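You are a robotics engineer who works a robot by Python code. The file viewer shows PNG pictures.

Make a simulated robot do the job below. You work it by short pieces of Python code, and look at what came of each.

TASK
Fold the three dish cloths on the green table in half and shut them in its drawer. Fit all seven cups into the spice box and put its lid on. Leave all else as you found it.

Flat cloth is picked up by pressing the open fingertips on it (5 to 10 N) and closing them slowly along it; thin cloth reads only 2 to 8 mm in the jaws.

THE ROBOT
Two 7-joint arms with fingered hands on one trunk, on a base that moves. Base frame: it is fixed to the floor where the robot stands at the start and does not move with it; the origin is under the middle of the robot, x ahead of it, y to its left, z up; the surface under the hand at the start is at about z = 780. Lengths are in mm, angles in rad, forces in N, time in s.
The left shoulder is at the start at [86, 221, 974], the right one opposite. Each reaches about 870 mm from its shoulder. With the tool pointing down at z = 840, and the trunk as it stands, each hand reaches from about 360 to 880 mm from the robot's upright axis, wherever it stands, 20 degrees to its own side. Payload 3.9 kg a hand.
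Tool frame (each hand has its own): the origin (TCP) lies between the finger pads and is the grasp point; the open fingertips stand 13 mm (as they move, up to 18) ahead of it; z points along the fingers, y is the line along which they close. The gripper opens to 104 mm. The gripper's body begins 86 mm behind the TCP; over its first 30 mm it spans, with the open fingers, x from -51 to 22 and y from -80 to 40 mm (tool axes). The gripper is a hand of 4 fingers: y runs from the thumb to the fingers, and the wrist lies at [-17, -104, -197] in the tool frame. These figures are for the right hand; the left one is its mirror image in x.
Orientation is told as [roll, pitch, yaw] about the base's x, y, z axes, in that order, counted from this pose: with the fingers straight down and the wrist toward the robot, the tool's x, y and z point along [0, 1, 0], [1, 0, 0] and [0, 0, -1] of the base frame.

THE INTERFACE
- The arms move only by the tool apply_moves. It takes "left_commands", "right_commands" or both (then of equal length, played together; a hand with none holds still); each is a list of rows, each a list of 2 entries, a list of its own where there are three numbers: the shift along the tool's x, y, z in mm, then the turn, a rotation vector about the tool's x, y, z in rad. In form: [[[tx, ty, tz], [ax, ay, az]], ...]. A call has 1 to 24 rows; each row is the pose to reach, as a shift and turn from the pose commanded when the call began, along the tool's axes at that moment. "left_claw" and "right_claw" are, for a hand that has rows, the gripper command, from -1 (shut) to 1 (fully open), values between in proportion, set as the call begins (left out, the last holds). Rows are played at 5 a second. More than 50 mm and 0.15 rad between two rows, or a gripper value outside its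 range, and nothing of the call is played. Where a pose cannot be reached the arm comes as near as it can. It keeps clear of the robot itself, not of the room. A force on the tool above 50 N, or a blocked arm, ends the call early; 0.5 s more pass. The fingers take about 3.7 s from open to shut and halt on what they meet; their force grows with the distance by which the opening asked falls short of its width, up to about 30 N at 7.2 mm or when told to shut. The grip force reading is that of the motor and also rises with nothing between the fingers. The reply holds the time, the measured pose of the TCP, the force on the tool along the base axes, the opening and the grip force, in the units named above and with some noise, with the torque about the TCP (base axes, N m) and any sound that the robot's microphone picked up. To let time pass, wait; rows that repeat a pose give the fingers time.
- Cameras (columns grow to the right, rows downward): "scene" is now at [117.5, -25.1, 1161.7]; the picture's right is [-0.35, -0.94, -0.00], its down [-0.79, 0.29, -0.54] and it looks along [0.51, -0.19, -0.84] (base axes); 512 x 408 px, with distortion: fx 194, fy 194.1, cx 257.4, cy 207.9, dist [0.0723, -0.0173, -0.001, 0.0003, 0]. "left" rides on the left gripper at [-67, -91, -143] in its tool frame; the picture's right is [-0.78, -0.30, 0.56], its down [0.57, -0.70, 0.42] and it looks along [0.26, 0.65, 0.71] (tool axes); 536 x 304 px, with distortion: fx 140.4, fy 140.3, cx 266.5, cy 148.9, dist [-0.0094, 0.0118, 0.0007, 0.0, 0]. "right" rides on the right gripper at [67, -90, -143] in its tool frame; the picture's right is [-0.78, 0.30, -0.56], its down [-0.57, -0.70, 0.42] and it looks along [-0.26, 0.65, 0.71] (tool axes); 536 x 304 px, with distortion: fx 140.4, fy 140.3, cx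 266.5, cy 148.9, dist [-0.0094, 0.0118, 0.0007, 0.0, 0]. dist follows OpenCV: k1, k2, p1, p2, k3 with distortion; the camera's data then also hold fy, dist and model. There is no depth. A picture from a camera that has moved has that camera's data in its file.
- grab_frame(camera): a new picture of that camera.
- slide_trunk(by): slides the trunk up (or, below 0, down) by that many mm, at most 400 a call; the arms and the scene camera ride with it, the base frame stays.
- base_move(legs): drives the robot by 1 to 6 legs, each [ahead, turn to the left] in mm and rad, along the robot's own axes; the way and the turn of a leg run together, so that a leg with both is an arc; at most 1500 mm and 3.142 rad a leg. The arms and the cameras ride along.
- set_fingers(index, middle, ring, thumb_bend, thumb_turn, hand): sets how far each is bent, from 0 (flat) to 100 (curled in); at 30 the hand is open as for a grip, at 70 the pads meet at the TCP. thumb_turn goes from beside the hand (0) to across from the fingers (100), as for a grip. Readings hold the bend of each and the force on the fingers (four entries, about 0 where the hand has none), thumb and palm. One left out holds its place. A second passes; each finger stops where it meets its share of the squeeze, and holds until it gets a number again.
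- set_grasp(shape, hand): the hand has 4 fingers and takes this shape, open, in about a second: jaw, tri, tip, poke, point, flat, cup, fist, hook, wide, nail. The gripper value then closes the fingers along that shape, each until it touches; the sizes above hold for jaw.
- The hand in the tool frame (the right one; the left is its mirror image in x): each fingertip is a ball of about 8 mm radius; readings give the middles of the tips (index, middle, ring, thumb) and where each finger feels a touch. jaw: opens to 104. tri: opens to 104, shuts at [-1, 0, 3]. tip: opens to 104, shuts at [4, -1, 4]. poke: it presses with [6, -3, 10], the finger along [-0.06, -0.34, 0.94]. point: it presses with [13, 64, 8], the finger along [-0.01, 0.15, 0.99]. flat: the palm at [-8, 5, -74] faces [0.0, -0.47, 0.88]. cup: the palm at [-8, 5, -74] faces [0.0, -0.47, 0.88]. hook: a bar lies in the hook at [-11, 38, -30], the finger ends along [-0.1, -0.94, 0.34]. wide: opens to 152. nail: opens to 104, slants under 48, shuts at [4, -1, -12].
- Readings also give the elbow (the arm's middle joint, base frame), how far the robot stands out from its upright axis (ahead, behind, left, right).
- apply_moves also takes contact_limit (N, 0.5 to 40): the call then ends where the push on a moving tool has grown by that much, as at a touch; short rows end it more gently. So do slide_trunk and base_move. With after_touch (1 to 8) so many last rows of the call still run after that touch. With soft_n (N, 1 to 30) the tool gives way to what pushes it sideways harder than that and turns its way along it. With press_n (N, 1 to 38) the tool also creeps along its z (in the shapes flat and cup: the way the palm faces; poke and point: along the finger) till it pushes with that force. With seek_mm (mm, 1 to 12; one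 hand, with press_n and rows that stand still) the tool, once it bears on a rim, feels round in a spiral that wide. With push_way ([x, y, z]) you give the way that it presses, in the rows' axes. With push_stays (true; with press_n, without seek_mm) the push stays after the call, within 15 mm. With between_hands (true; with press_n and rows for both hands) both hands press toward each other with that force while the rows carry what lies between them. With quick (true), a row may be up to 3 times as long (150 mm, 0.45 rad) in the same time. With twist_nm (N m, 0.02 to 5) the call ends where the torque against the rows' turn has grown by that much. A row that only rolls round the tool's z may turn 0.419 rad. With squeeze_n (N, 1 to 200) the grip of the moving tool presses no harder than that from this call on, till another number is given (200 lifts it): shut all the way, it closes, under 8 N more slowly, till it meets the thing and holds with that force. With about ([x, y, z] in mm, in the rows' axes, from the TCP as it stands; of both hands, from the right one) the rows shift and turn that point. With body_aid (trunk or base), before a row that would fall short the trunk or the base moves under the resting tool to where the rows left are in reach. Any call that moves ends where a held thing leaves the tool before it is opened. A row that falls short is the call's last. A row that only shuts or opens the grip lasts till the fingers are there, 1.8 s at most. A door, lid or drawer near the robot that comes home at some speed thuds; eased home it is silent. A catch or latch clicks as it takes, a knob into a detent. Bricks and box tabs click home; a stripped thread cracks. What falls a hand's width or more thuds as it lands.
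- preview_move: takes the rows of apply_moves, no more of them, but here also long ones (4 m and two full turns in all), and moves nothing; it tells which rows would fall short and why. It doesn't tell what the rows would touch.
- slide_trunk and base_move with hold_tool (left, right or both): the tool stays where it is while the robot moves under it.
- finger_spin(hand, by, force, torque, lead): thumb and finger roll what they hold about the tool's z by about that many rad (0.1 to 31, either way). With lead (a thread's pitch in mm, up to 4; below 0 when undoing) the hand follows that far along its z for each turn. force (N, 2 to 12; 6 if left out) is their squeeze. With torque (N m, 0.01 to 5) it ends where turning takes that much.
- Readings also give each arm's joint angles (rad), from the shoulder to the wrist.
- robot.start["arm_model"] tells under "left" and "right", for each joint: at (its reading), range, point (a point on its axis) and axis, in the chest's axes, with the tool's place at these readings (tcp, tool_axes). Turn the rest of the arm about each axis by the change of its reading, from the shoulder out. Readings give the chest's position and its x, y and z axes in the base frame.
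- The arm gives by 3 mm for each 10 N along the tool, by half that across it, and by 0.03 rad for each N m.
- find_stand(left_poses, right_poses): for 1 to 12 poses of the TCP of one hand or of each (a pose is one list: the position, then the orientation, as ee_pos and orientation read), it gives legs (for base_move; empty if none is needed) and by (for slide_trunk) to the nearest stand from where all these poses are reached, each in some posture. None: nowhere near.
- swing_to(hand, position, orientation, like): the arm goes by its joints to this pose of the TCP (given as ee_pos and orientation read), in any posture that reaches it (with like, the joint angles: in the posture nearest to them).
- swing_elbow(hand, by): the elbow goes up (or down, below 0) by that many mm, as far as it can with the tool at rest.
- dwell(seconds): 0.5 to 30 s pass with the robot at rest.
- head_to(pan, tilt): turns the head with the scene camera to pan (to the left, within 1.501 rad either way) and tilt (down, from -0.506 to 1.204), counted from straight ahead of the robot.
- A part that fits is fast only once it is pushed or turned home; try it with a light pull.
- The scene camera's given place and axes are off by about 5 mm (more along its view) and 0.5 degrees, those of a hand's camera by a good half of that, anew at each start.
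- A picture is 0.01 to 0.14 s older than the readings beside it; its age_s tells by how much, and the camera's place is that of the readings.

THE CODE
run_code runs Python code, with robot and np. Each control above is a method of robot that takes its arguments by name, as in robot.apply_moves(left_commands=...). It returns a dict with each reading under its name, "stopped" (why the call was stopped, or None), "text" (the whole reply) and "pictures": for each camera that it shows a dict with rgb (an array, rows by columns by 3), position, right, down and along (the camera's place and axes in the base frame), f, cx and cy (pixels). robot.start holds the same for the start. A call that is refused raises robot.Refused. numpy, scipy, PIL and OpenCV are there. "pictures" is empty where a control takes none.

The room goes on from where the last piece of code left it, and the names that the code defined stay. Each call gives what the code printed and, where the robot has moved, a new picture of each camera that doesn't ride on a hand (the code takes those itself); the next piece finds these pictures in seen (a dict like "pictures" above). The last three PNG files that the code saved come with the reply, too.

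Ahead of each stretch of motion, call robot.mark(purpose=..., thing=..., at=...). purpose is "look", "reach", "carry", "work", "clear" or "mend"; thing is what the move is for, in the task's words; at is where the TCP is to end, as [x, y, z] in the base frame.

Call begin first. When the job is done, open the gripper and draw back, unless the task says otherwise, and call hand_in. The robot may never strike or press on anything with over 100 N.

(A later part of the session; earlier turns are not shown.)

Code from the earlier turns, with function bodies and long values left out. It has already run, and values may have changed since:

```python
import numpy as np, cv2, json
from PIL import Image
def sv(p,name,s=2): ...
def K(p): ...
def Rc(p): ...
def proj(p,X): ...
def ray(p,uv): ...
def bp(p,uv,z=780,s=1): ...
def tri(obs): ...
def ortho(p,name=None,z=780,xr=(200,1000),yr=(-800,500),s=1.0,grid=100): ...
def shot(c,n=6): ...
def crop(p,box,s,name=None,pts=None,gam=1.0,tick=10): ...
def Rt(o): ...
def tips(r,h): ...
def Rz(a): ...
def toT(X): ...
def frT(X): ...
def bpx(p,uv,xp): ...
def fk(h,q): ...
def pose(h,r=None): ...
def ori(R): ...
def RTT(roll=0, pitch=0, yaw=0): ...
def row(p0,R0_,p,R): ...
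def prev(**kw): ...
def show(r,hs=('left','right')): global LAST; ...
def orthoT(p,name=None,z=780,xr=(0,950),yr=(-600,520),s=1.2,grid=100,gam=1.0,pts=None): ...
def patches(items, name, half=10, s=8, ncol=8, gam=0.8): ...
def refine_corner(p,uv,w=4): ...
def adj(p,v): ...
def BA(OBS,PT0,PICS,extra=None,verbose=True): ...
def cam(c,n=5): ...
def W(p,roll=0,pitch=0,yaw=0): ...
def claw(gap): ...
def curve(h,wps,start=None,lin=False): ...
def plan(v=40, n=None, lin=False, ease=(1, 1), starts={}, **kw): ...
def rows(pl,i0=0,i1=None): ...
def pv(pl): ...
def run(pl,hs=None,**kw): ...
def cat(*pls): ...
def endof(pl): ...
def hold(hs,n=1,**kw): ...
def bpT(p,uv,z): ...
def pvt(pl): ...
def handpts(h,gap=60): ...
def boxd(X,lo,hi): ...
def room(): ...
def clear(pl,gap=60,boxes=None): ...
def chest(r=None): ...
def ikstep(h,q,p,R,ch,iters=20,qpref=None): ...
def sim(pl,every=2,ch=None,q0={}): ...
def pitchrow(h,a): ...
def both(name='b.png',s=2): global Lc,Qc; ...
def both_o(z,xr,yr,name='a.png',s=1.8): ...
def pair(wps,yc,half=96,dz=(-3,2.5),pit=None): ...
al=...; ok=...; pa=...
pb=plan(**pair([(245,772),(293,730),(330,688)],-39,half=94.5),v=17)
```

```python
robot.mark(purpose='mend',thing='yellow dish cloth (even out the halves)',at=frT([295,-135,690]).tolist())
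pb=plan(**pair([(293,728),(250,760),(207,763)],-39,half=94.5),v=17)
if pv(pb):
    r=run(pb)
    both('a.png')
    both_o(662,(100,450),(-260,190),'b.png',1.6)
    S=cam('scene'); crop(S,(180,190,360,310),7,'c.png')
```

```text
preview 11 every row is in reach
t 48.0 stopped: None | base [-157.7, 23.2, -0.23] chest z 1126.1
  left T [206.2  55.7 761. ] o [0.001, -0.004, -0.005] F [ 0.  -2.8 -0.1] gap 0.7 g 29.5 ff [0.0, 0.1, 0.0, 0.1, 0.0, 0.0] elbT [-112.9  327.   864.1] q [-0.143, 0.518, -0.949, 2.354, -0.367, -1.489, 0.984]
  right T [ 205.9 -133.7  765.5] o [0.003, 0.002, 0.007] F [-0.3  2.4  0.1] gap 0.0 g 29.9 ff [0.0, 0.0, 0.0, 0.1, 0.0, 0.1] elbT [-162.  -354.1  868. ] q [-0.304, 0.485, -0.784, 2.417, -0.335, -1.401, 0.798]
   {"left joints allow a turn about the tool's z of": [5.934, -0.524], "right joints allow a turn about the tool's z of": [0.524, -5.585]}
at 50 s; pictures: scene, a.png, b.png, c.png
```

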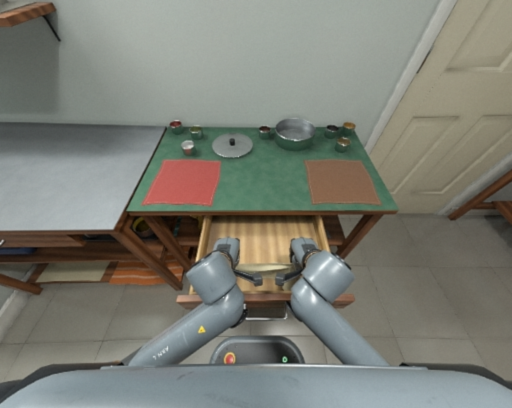

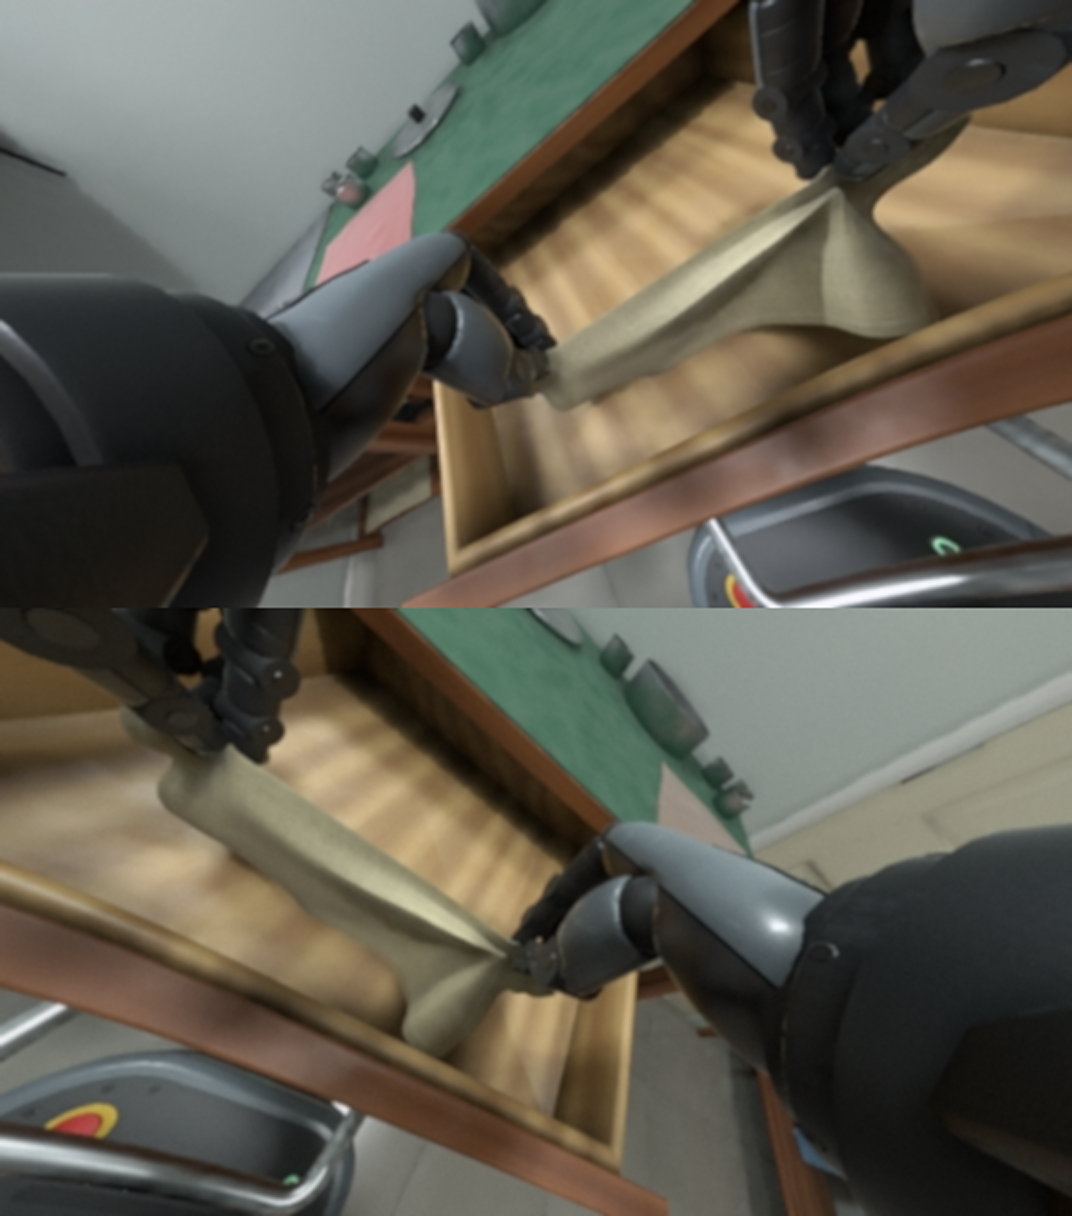

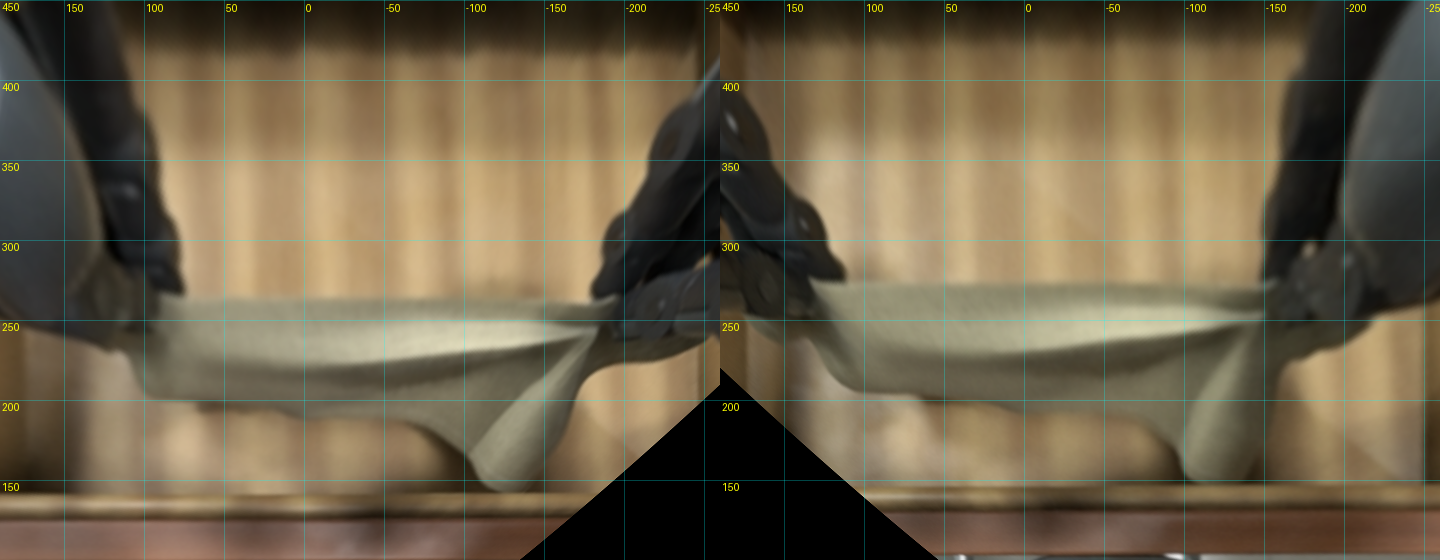

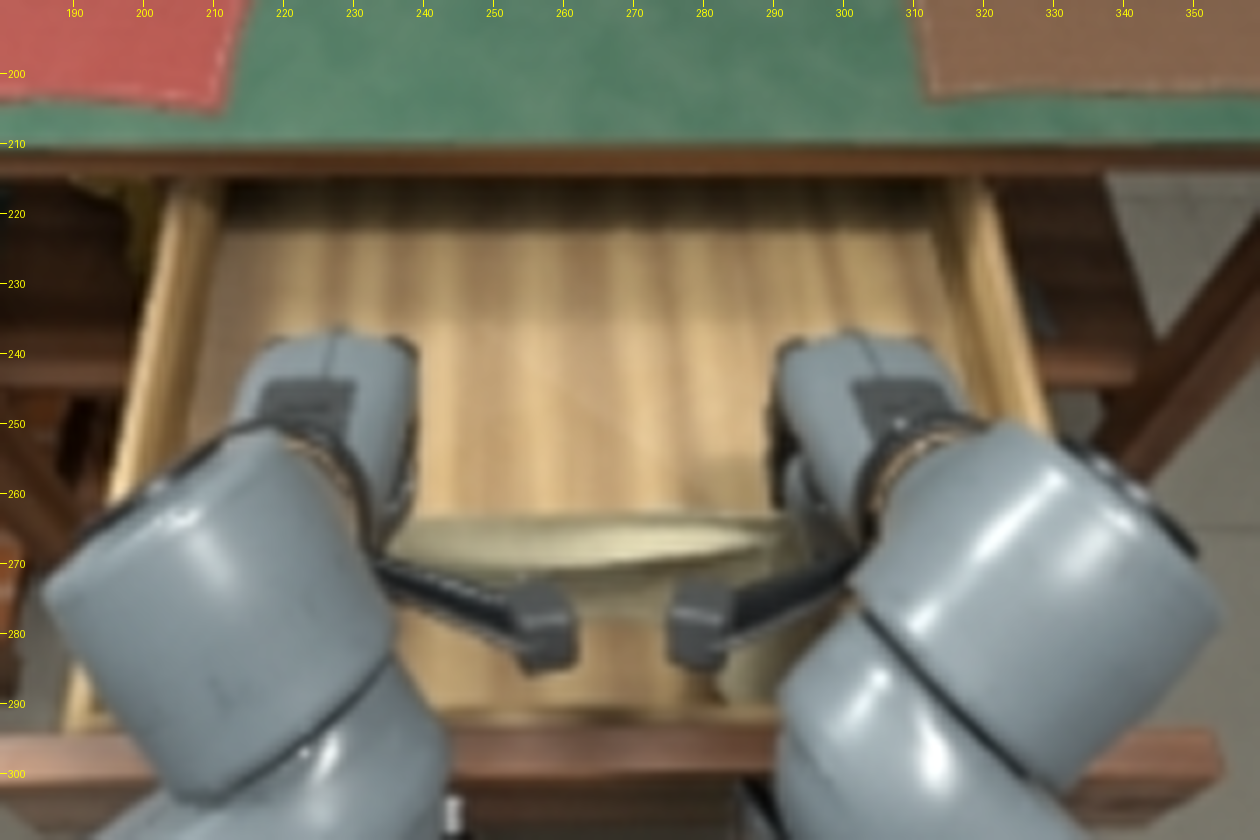

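```python
pb=plan(**pair([(222,750),(250,732),(274,710),(288,688)],-39,half=94),v=15)
r=run(pb)
both('a.png')
both_o(664,(100,450),(-260,190),'b.png',1.6)
```

```text
t 52.1 stopped: None | base [-157.7, 23.2, -0.23] chest z 1125.8
  left T [288.5  55.3 684.3] o [0.002, 0.008, -0.005] F [-0.5 -1.4  0.5] gap 0.7 g 30.4 ff [0.0, 0.2, 0.0, 0.0, 0.0, 0.1] elbT [-64.  310.5 855.9] q [0.009, 0.452, -0.862, 1.99, -0.232, -1.269, 1.0]
  right T [ 288.8 -134.   690. ] o [-0.005, -0.005, -0.002] F [-0.4  1.2  0.6] gap 0.0 g 30.2 ff [0.0, 0.0, 0.0, 0.1, 0.1, 0.0] elbT [-104.7 -339.8  853.1] q [-0.119, 0.415, -0.714, 2.042, -0.237, -1.211, 0.827]
   {"left joints allow a turn about the tool's z of": [4.538, -0.524], "right joints allow a turn about the tool's z of": [0.349, -4.538]}
at 52 s; pictures: scene, a.png, b.png
```

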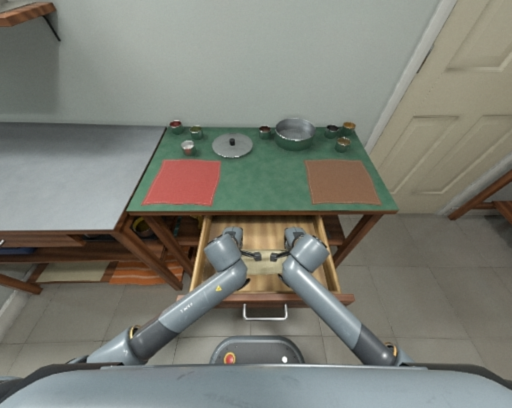

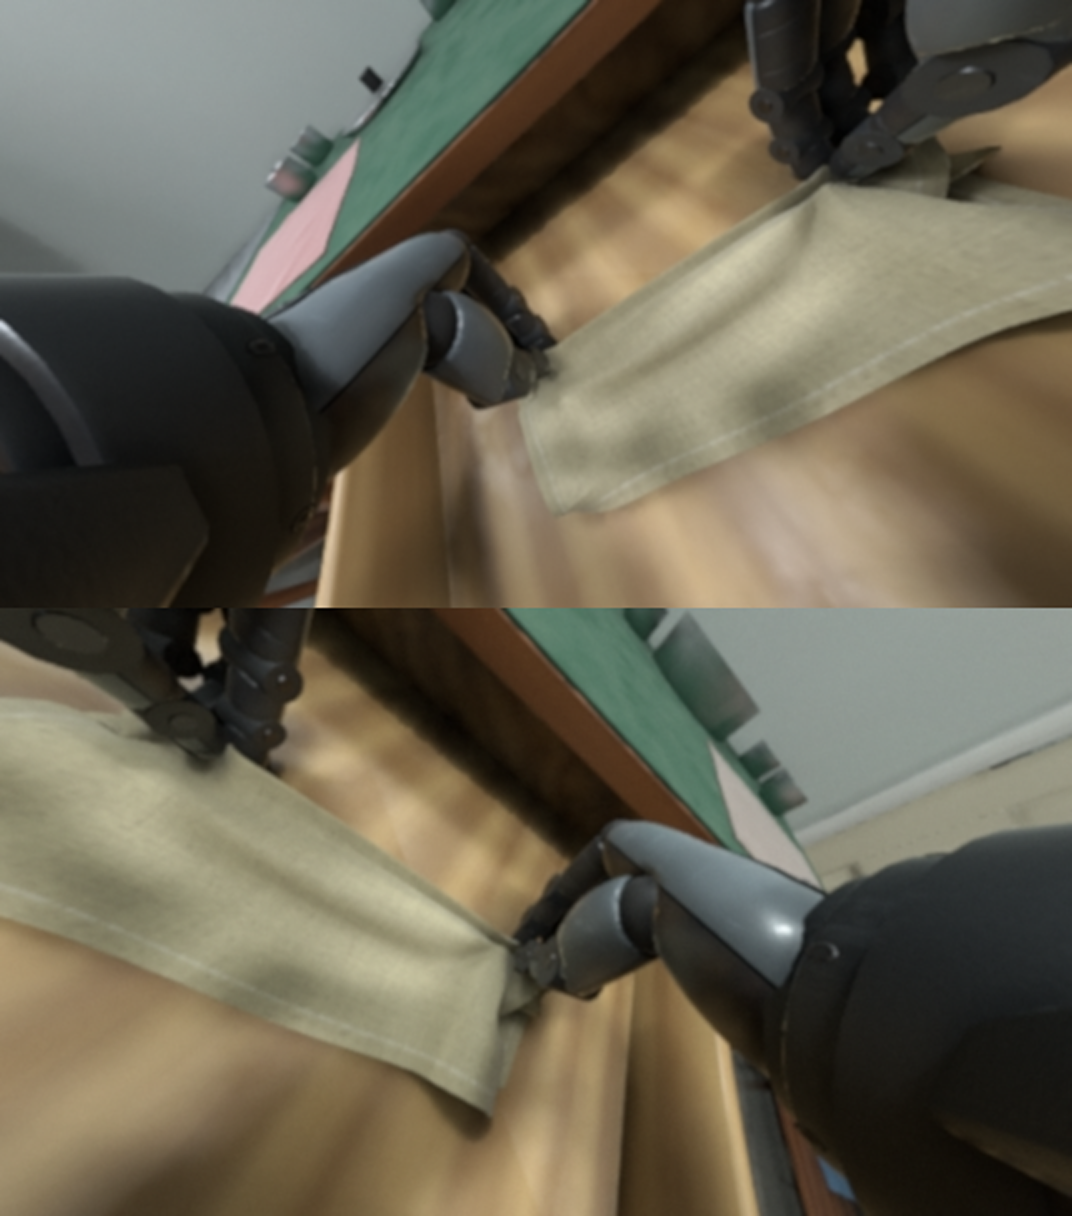

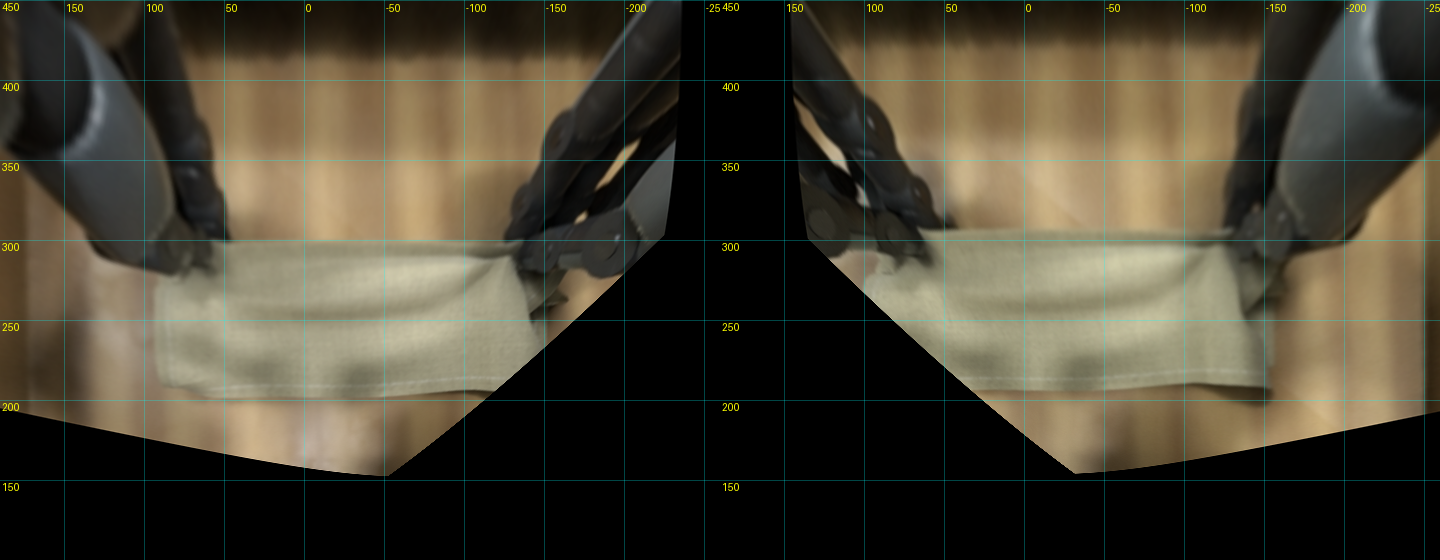

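```python
Lc=cam('left',8);Qc=cam('right',8)
a=crop(Lc,(400,50,536,180),6,gam=0.8);b=crop(Lc,(230,170,360,275),6,gam=0.8)
I=Image.new('RGB',(a.width+b.width,a.height));I.paste(a,(0,0));I.paste(b,(a.width,0));I.save('a.png')
a=crop(Qc,(190,150,300,280),6,gam=0.8);b=crop(Qc,(0,20,140,150),6,gam=0.8)
I=Image.new('RGB',(a.width+b.width,a.height));I.paste(a,(0,0));I.paste(b,(a.width,0));I.save('b.png')
```

```text
at 52 s; pictures: a.png, b.png
```

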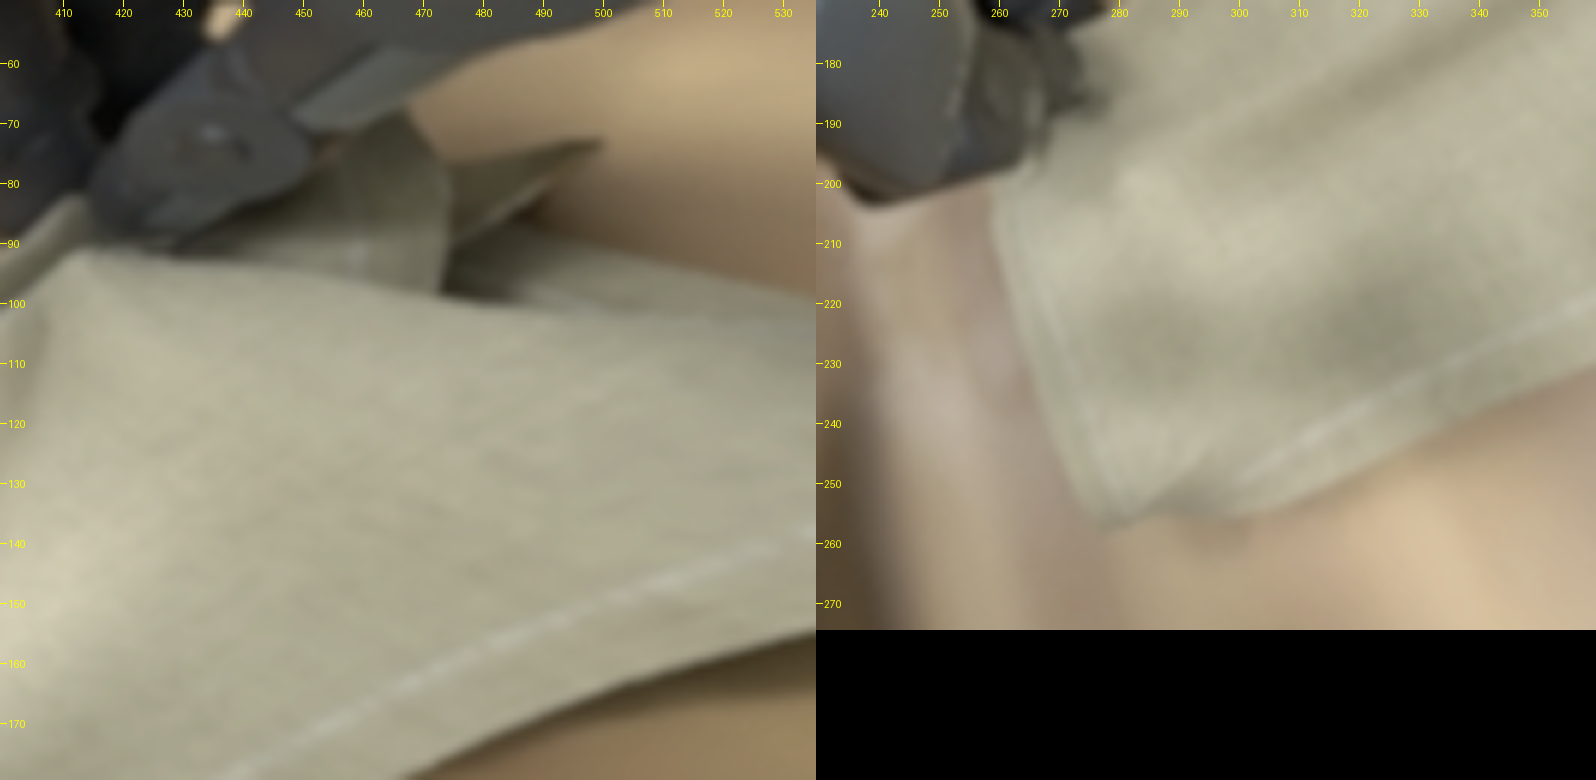

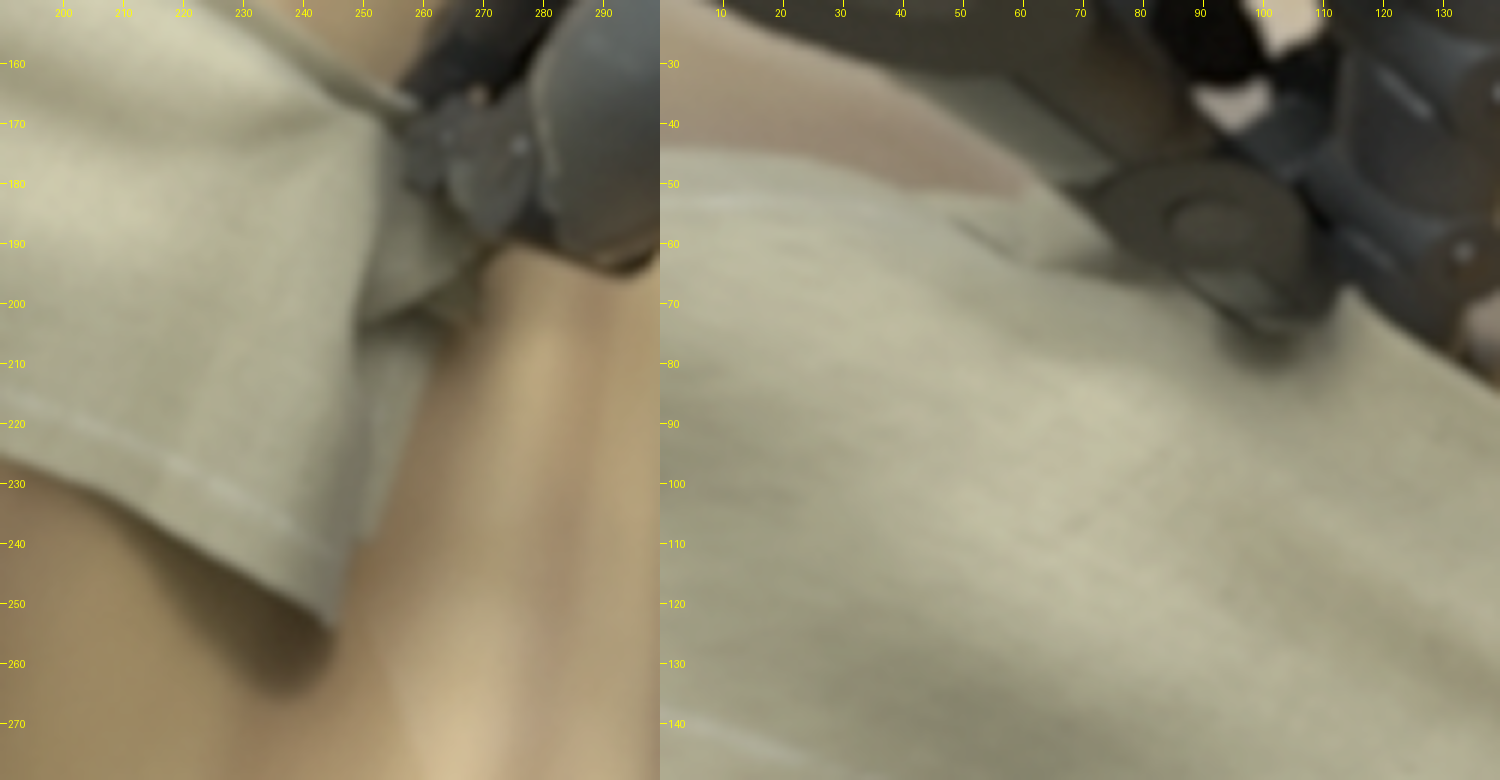

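```python
pb=plan(**pair([(285,708),(273,728)],-39,half=94),v=12)
r=run(pb)
both('a.png')
both_o(664,(100,450),(-260,190),'b.png',1.6)
```

```text
t 53.7 stopped: None | base [-157.7, 23.2, -0.23] chest z 1125.8
  left T [272.4  55.3 724.2] o [0.002, 0.0, 0.003] F [ 0.  -0.6  0.2] gap 0.7 g 29.8 ff [0.0, 0.0, 0.1, 0.0, 0.1, 0.0] elbT [-72.5 312.8 855.9] q [-0.017, 0.457, -0.86, 2.128, -0.248, -1.382, 0.974]
  right T [ 273.  -132.7  730.1] o [0.003, 0.004, -0.002] F [-0.2 -0.3 -0.1] gap 0.0 g 30.0 ff [0.0, 0.0, 0.1, 0.0, 0.0, 0.0] elbT [-110.6 -341.3  854.1] q [-0.14, 0.421, -0.707, 2.183, -0.22, -1.332, 0.792]
   {"left joints allow a turn about the tool's z of": [4.712, -0.524], "right joints allow a turn about the tool's z of": [0.349, -4.538]}
at 54 s; pictures: scene, a.png, b.png
```

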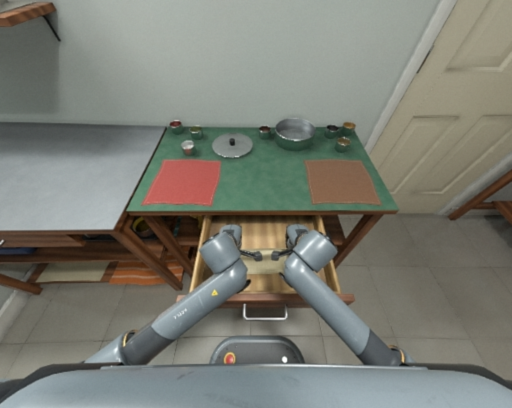

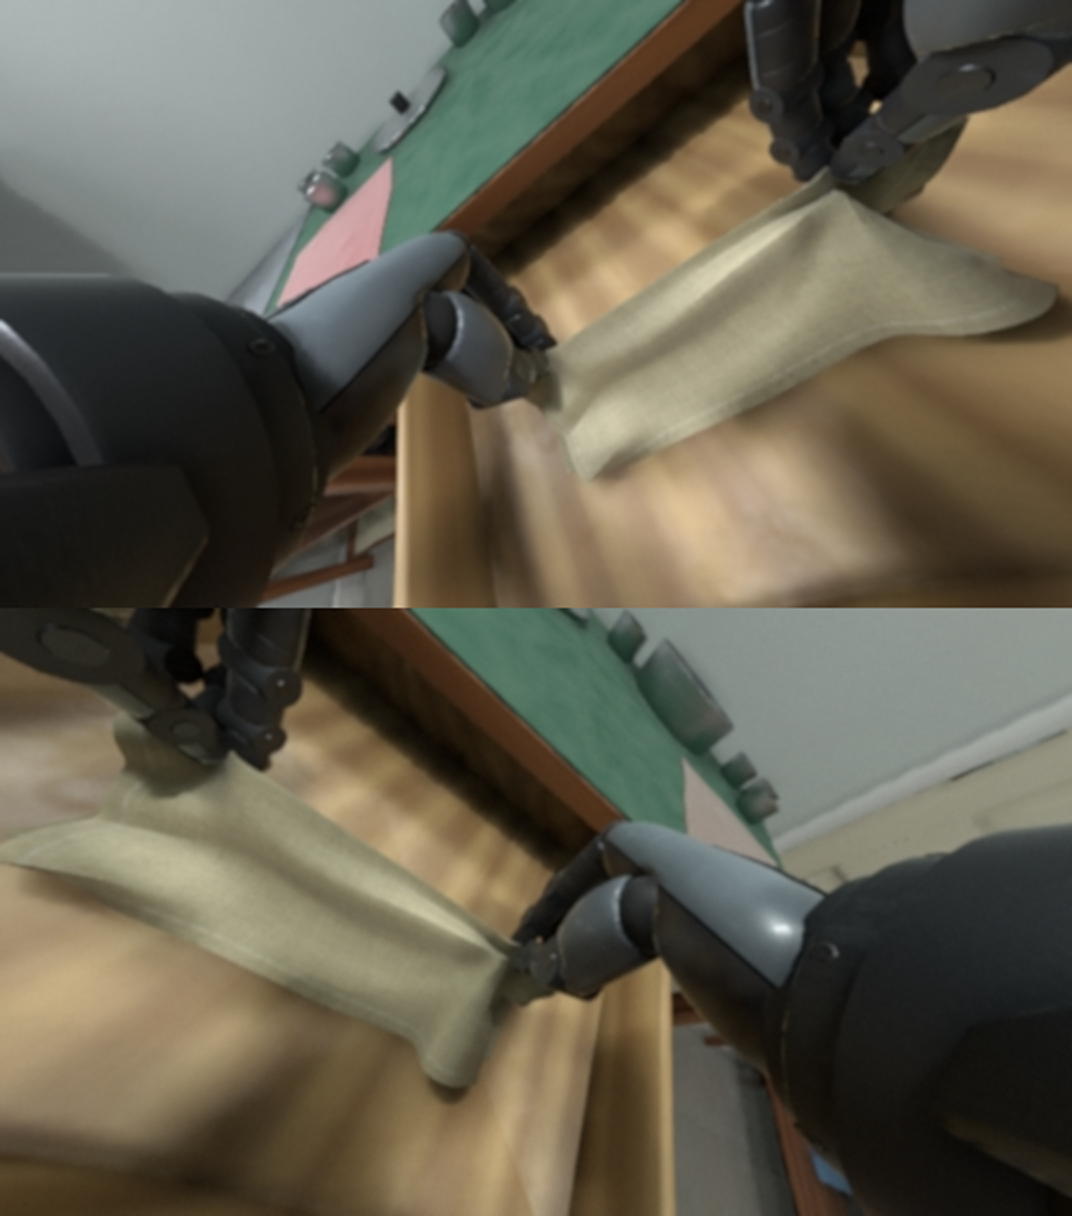

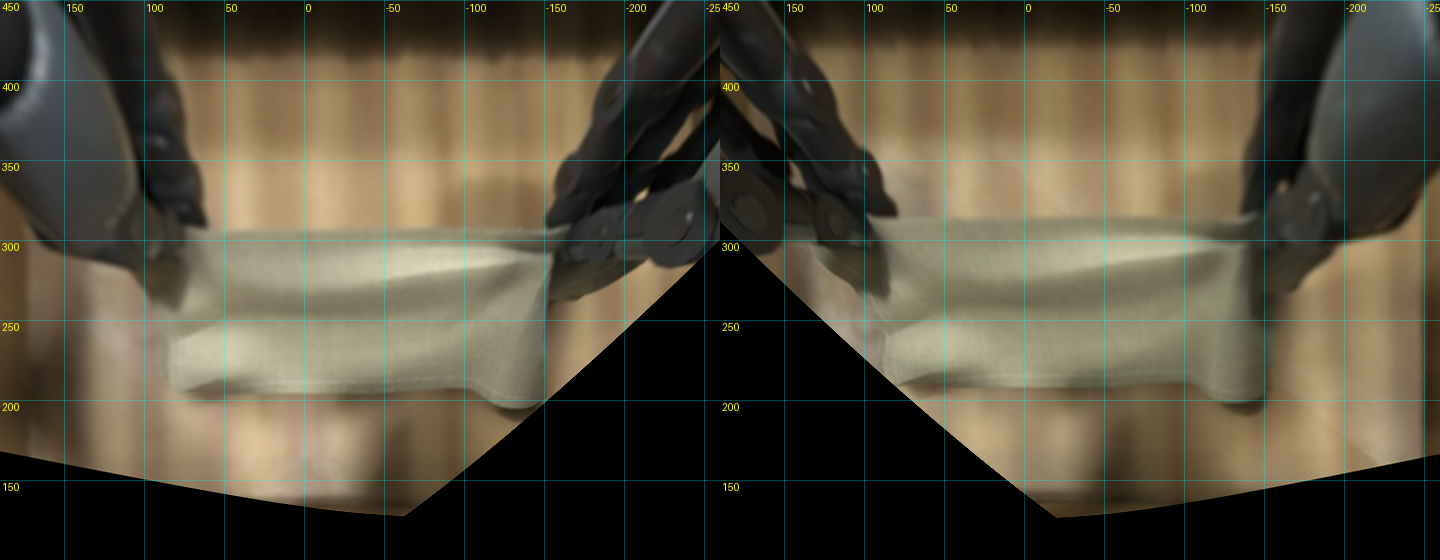

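```python
r=run(plan(**pair([(291,718),(303,704)],-39,half=94),v=12))
both('a.png')
robot.mark(purpose='clear',thing='yellow dish cloth',at=frT([310,-135,800]).tolist())
pb=plan(**pair([(322,702)],-39,half=94),n=6)
r=run(pb,left_claw=claw(30),right_claw=claw(30))
r=run(plan(**pair([(318,740),(305,800)],-39,half=96),v=30))
both('b.png')
both_o(664,(100,450),(-260,190),'c.png',1.6)
```

```text
t 55.3 stopped: None | base [-157.7, 23.2, -0.23] chest z 1125.8
  left T [302.7  54.7 701.7] o [0.0, 0.0, 0.003] F [-0.  -0.3  0.2] gap 0.7 g 30.2 ff [0.0, 0.0, 0.0, 0.0, 0.1, 0.0] elbT [-54.3 304.7 855.1] q [0.04, 0.428, -0.834, 1.998, -0.209, -1.309, 0.97]
  right T [ 303.1 -133.1  707.1] o [0.002, -0.002, -0.004] F [ 0.1 -0.3  0.3] gap 0.0 g 30.4 ff [0.0, 0.1, 0.0, 0.1, 0.0, 0.0] elbT [ -90.6 -334.7  851.1] q [-0.075, 0.394, -0.686, 2.051, -0.192, -1.26, 0.794]
   {"left joints allow a turn about the tool's z of": [4.538, -0.524], "right joints allow a turn about the tool's z of": [0.349, -4.538]}
t 56.8 stopped: None | base [-157.7, 23.2, -0.23] chest z 1126.4
  left T [322.8  55.4 698.8] o [0.002, 0.0, 0.005] F [-0.2 -0.   0. ] gap 30.1 g 0.0 ff [0.0, 0.1, 0.0, 0.0, 0.0, 0.0] elbT [-37.5 302.4 856.9] q [0.093, 0.422, -0.822, 1.941, -0.171, -1.292, 0.972]
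  right T [ 321.9 -133.4  704.7] o [0.002, -0.004, 0.007] F [-0.3 -0.1  0.3] gap 30.8 g 0.1 ff [0.0, 0.0, 0.0, 0.0, 0.0, 0.1] elbT [ -74.8 -332.1  850.7] q [-0.026, 0.384, -0.67, 1.997, -0.157, -1.244, 0.778]
   {"left joints allow a turn about the tool's z of": [4.363, -0.524], "right joints allow a turn about the tool's z of": [0.349, -4.363]}
t 58.5 stopped: None | base [-157.7, 23.2, -0.23] chest z 1126.1
  left T [304.6  57.7 796.3] o [-0.008, 0.0, -0.004] F [-0.1 -0.1  0. ] gap 30.1 g 0.0 ff [0.0, 0.1, 0.0, 0.0, 0.1, 0.0] elbT [-26.9 301.7 858. ] q [0.122, 0.419, -0.759, 2.21, -0.103, -1.566, 0.881]
  right T [ 305.7 -134.5  802.6] o [-0.002, 0.001, -0.004] F [-0.2 -0.2  0.3] gap 30.8 g 0.0 ff [0.0, 0.0, 0.0, 0.1, 0.0, 0.0] elbT [ -56.4 -331.1  852. ] q [0.031, 0.375, -0.63, 2.25, -0.103, -1.553, 0.721]
   {"left joints allow a turn about the tool's z of": [4.538, -0.524], "right joints allow a turn about the tool's z of": [0.349, -4.538]}
at 58 s; pictures: scene, a.png, b.png, c.png
```

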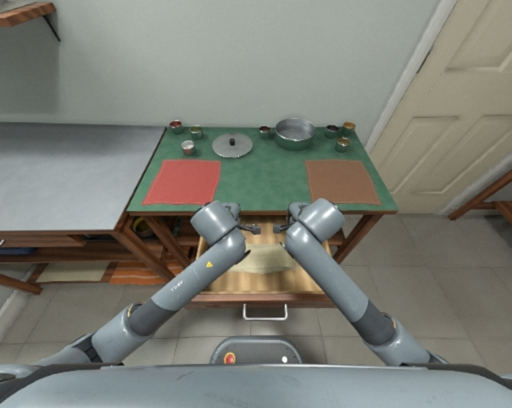

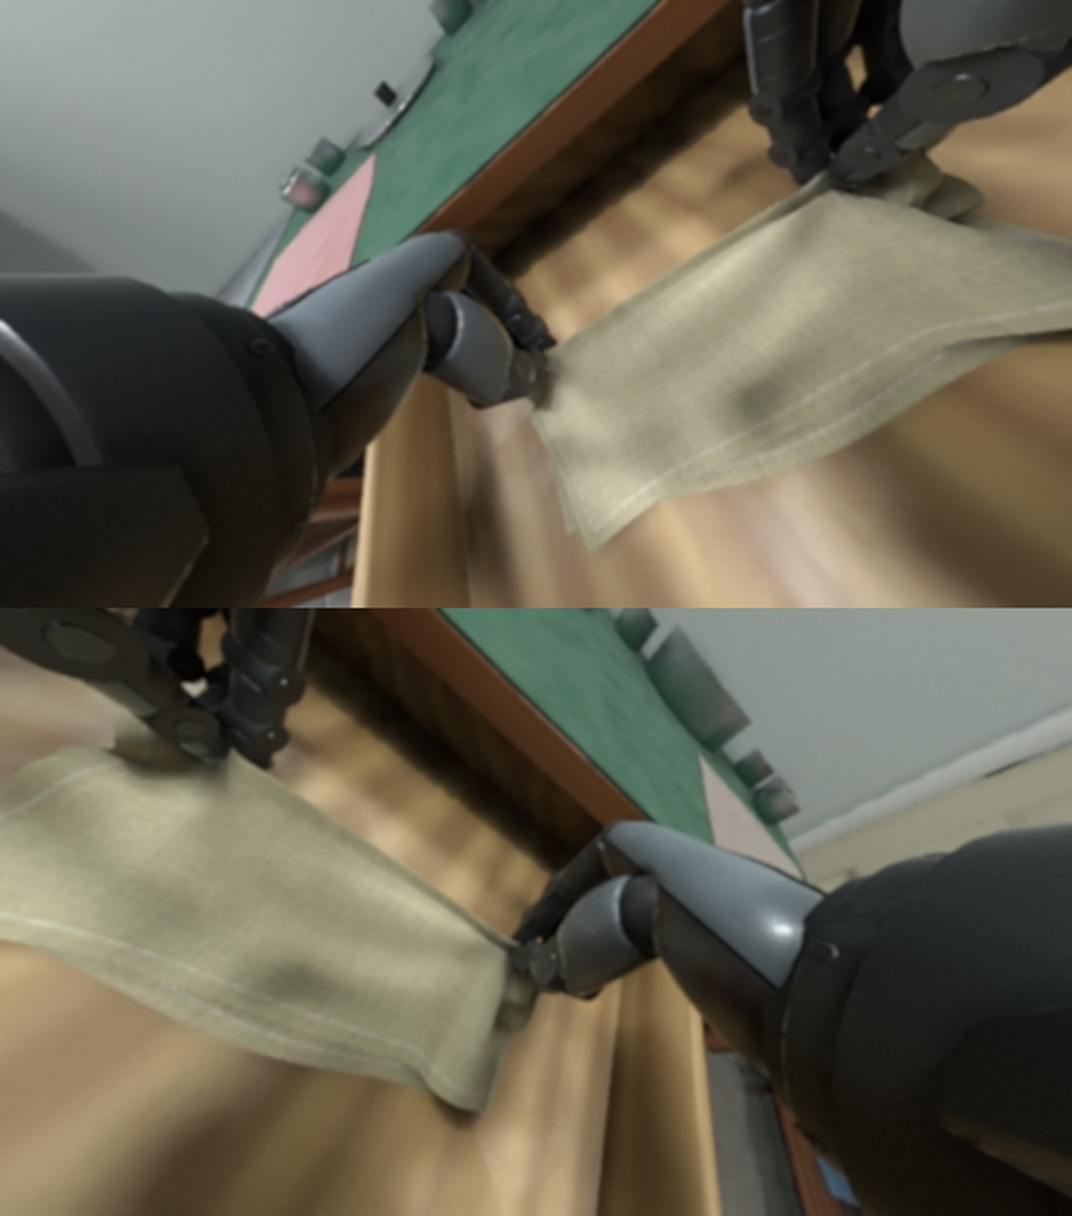

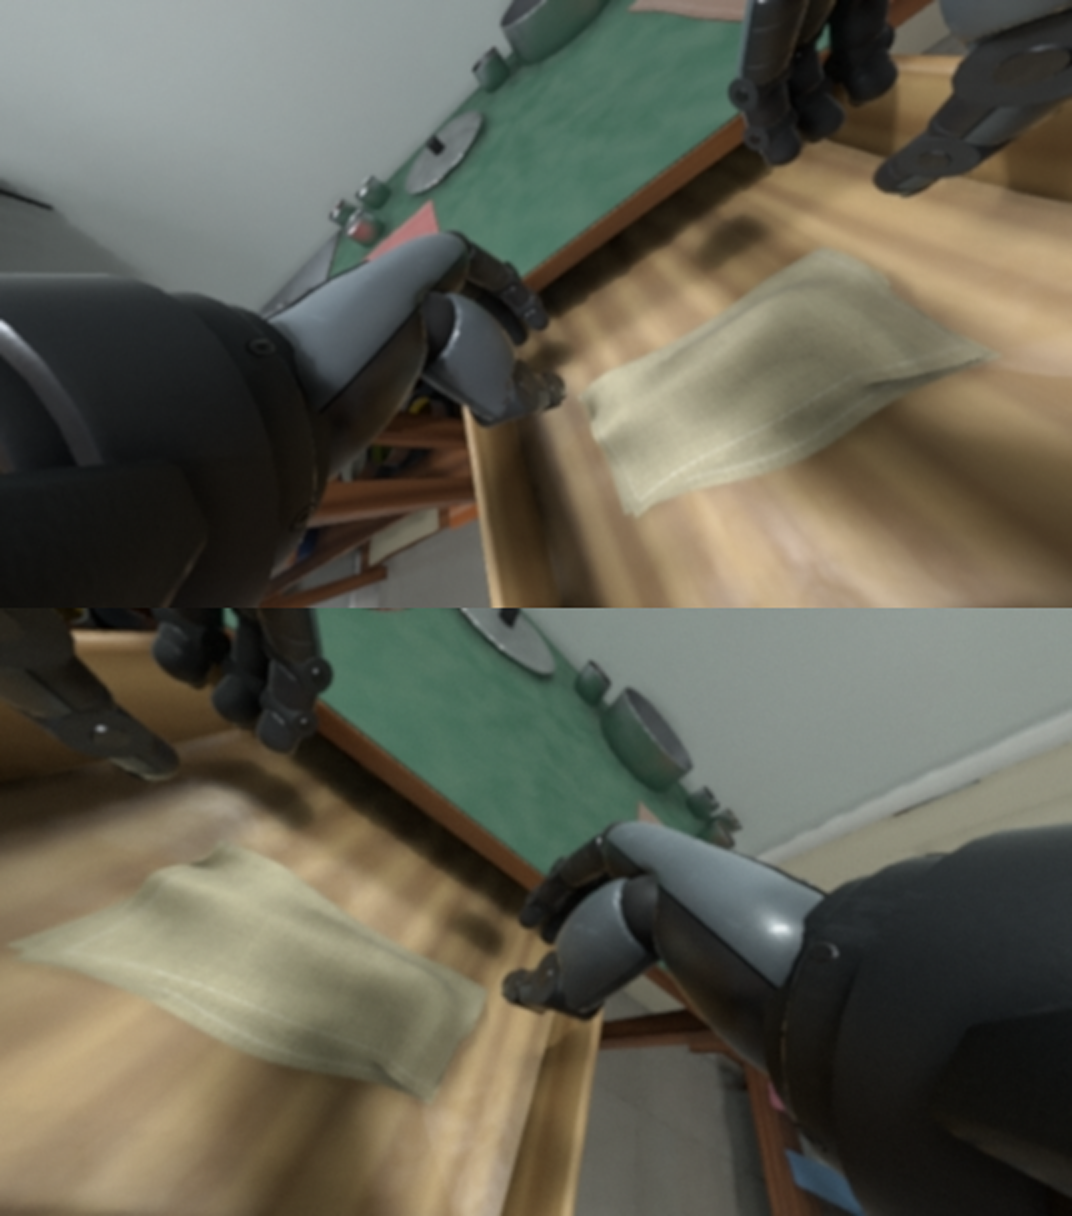

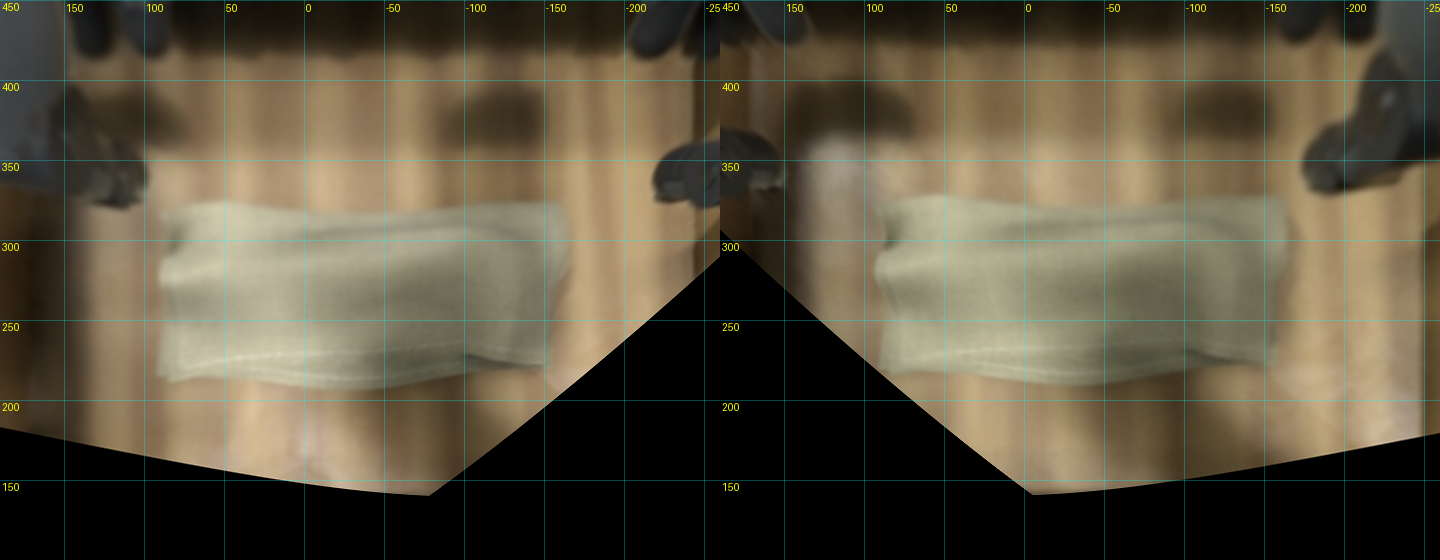

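```python
Lc=cam('left',10);Qc=cam('right',10);Sc=cam('scene',10)
LY,QY=Lc,Qc
def oimg(p,z,xr,yr,s=1.0): return np.asarray(orthoT(p,None,z,xr,yr,s,0)).astype(np.float32).mean(2)
def sweep(A,B,xr,yr,zs,sig=8):
    cs=[]
    for z in zs:
        a=np.log(oimg(A,z,xr,yr)+5);b=np.log(oimg(B,z,xr,yr)+5)
        hp=lambda v:cv2.GaussianBlur(v,(0,0),1.0)-cv2.GaussianBlur(v,(0,0),7)
        a=hp(a);b=hp(b);G=lambda v:cv2.GaussianBlur(v,(0,0),sig)
        cs.append(G(a*b)/np.sqrt(G(a*a)*G(b*b)+1e-12))
    cs=np.array(cs); return zs[cs.argmax(0)],cs.max(0)
# align the two cameras on the floor first
xr=(170,370);yr=(-200,130)
best=[]
for dx in range(-10,11,2):
    B=dict(Qc);B['position']=Qc['position']+frT([dx,0,0])
    Zm,C=sweep(Lc,B,xr,yr,np.arange(640,710,4.)); best.append((C.mean(),dx))
dx=max(best)[1]; print(dx)
B=dict(Qc);B['position']=Qc['position']+frT([dx,0,0])
Zm,C=sweep(Lc,B,xr,yr,np.arange(630,720,2.))
for x in range(360,175,-12): print(x,Zm[xr[1]-x,10::22].astype(int))
a=crop(Lc,(270,100,520,280),5,'a.png');b=crop(Qc,(0,90,270,270),5,'b.png'); crop(Sc,(220,220,320,300),12,'c.png')
```

```text
-4
360 [630 630 646 648 652 650 646 652 648 648 652 650 646 656 698]
348 [630 632 650 652 654 650 648 654 650 648 650 650 646 668 666]
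336 [710 636 652 658 654 654 654 658 652 648 652 650 648 630 638]
324 [688 638 658 662 658 660 660 634 656 644 652 656 652 662 638]
312 [652 650 668 668 668 674 666 648 664 646 644 668 662 658 642]
300 [688 662 672 672 678 684 676 670 672 660 666 676 666 654 648]
288 [672 668 670 672 678 684 682 674 676 672 678 676 666 654 648]
276 [672 670 672 676 678 680 682 696 672 668 676 672 666 654 646]
264 [632 660 672 670 674 670 670 664 662 662 654 672 664 652 644]
252 [684 630 658 664 664 666 668 664 662 656 654 670 662 650 630]
240 [660 630 646 660 664 662 664 652 660 654 660 668 660 640 630]
228 [656 682 630 652 662 662 660 648 630 640 648 668 646 700 670]
216 [648 676 690 634 662 662 660 648 630 632 634 660 630 646 700]
204 [638 670 630 630 652 660 658 642 630 638 644 634 630 650 706]
192 [630 668 630 702 642 650 652 652 646 654 650 630 638 654 718]
180 [630 670 718 692 648 648 650 658 658 652 646 672 634 630 630]
at 58 s; pictures: a.png, b.png, c.png
```

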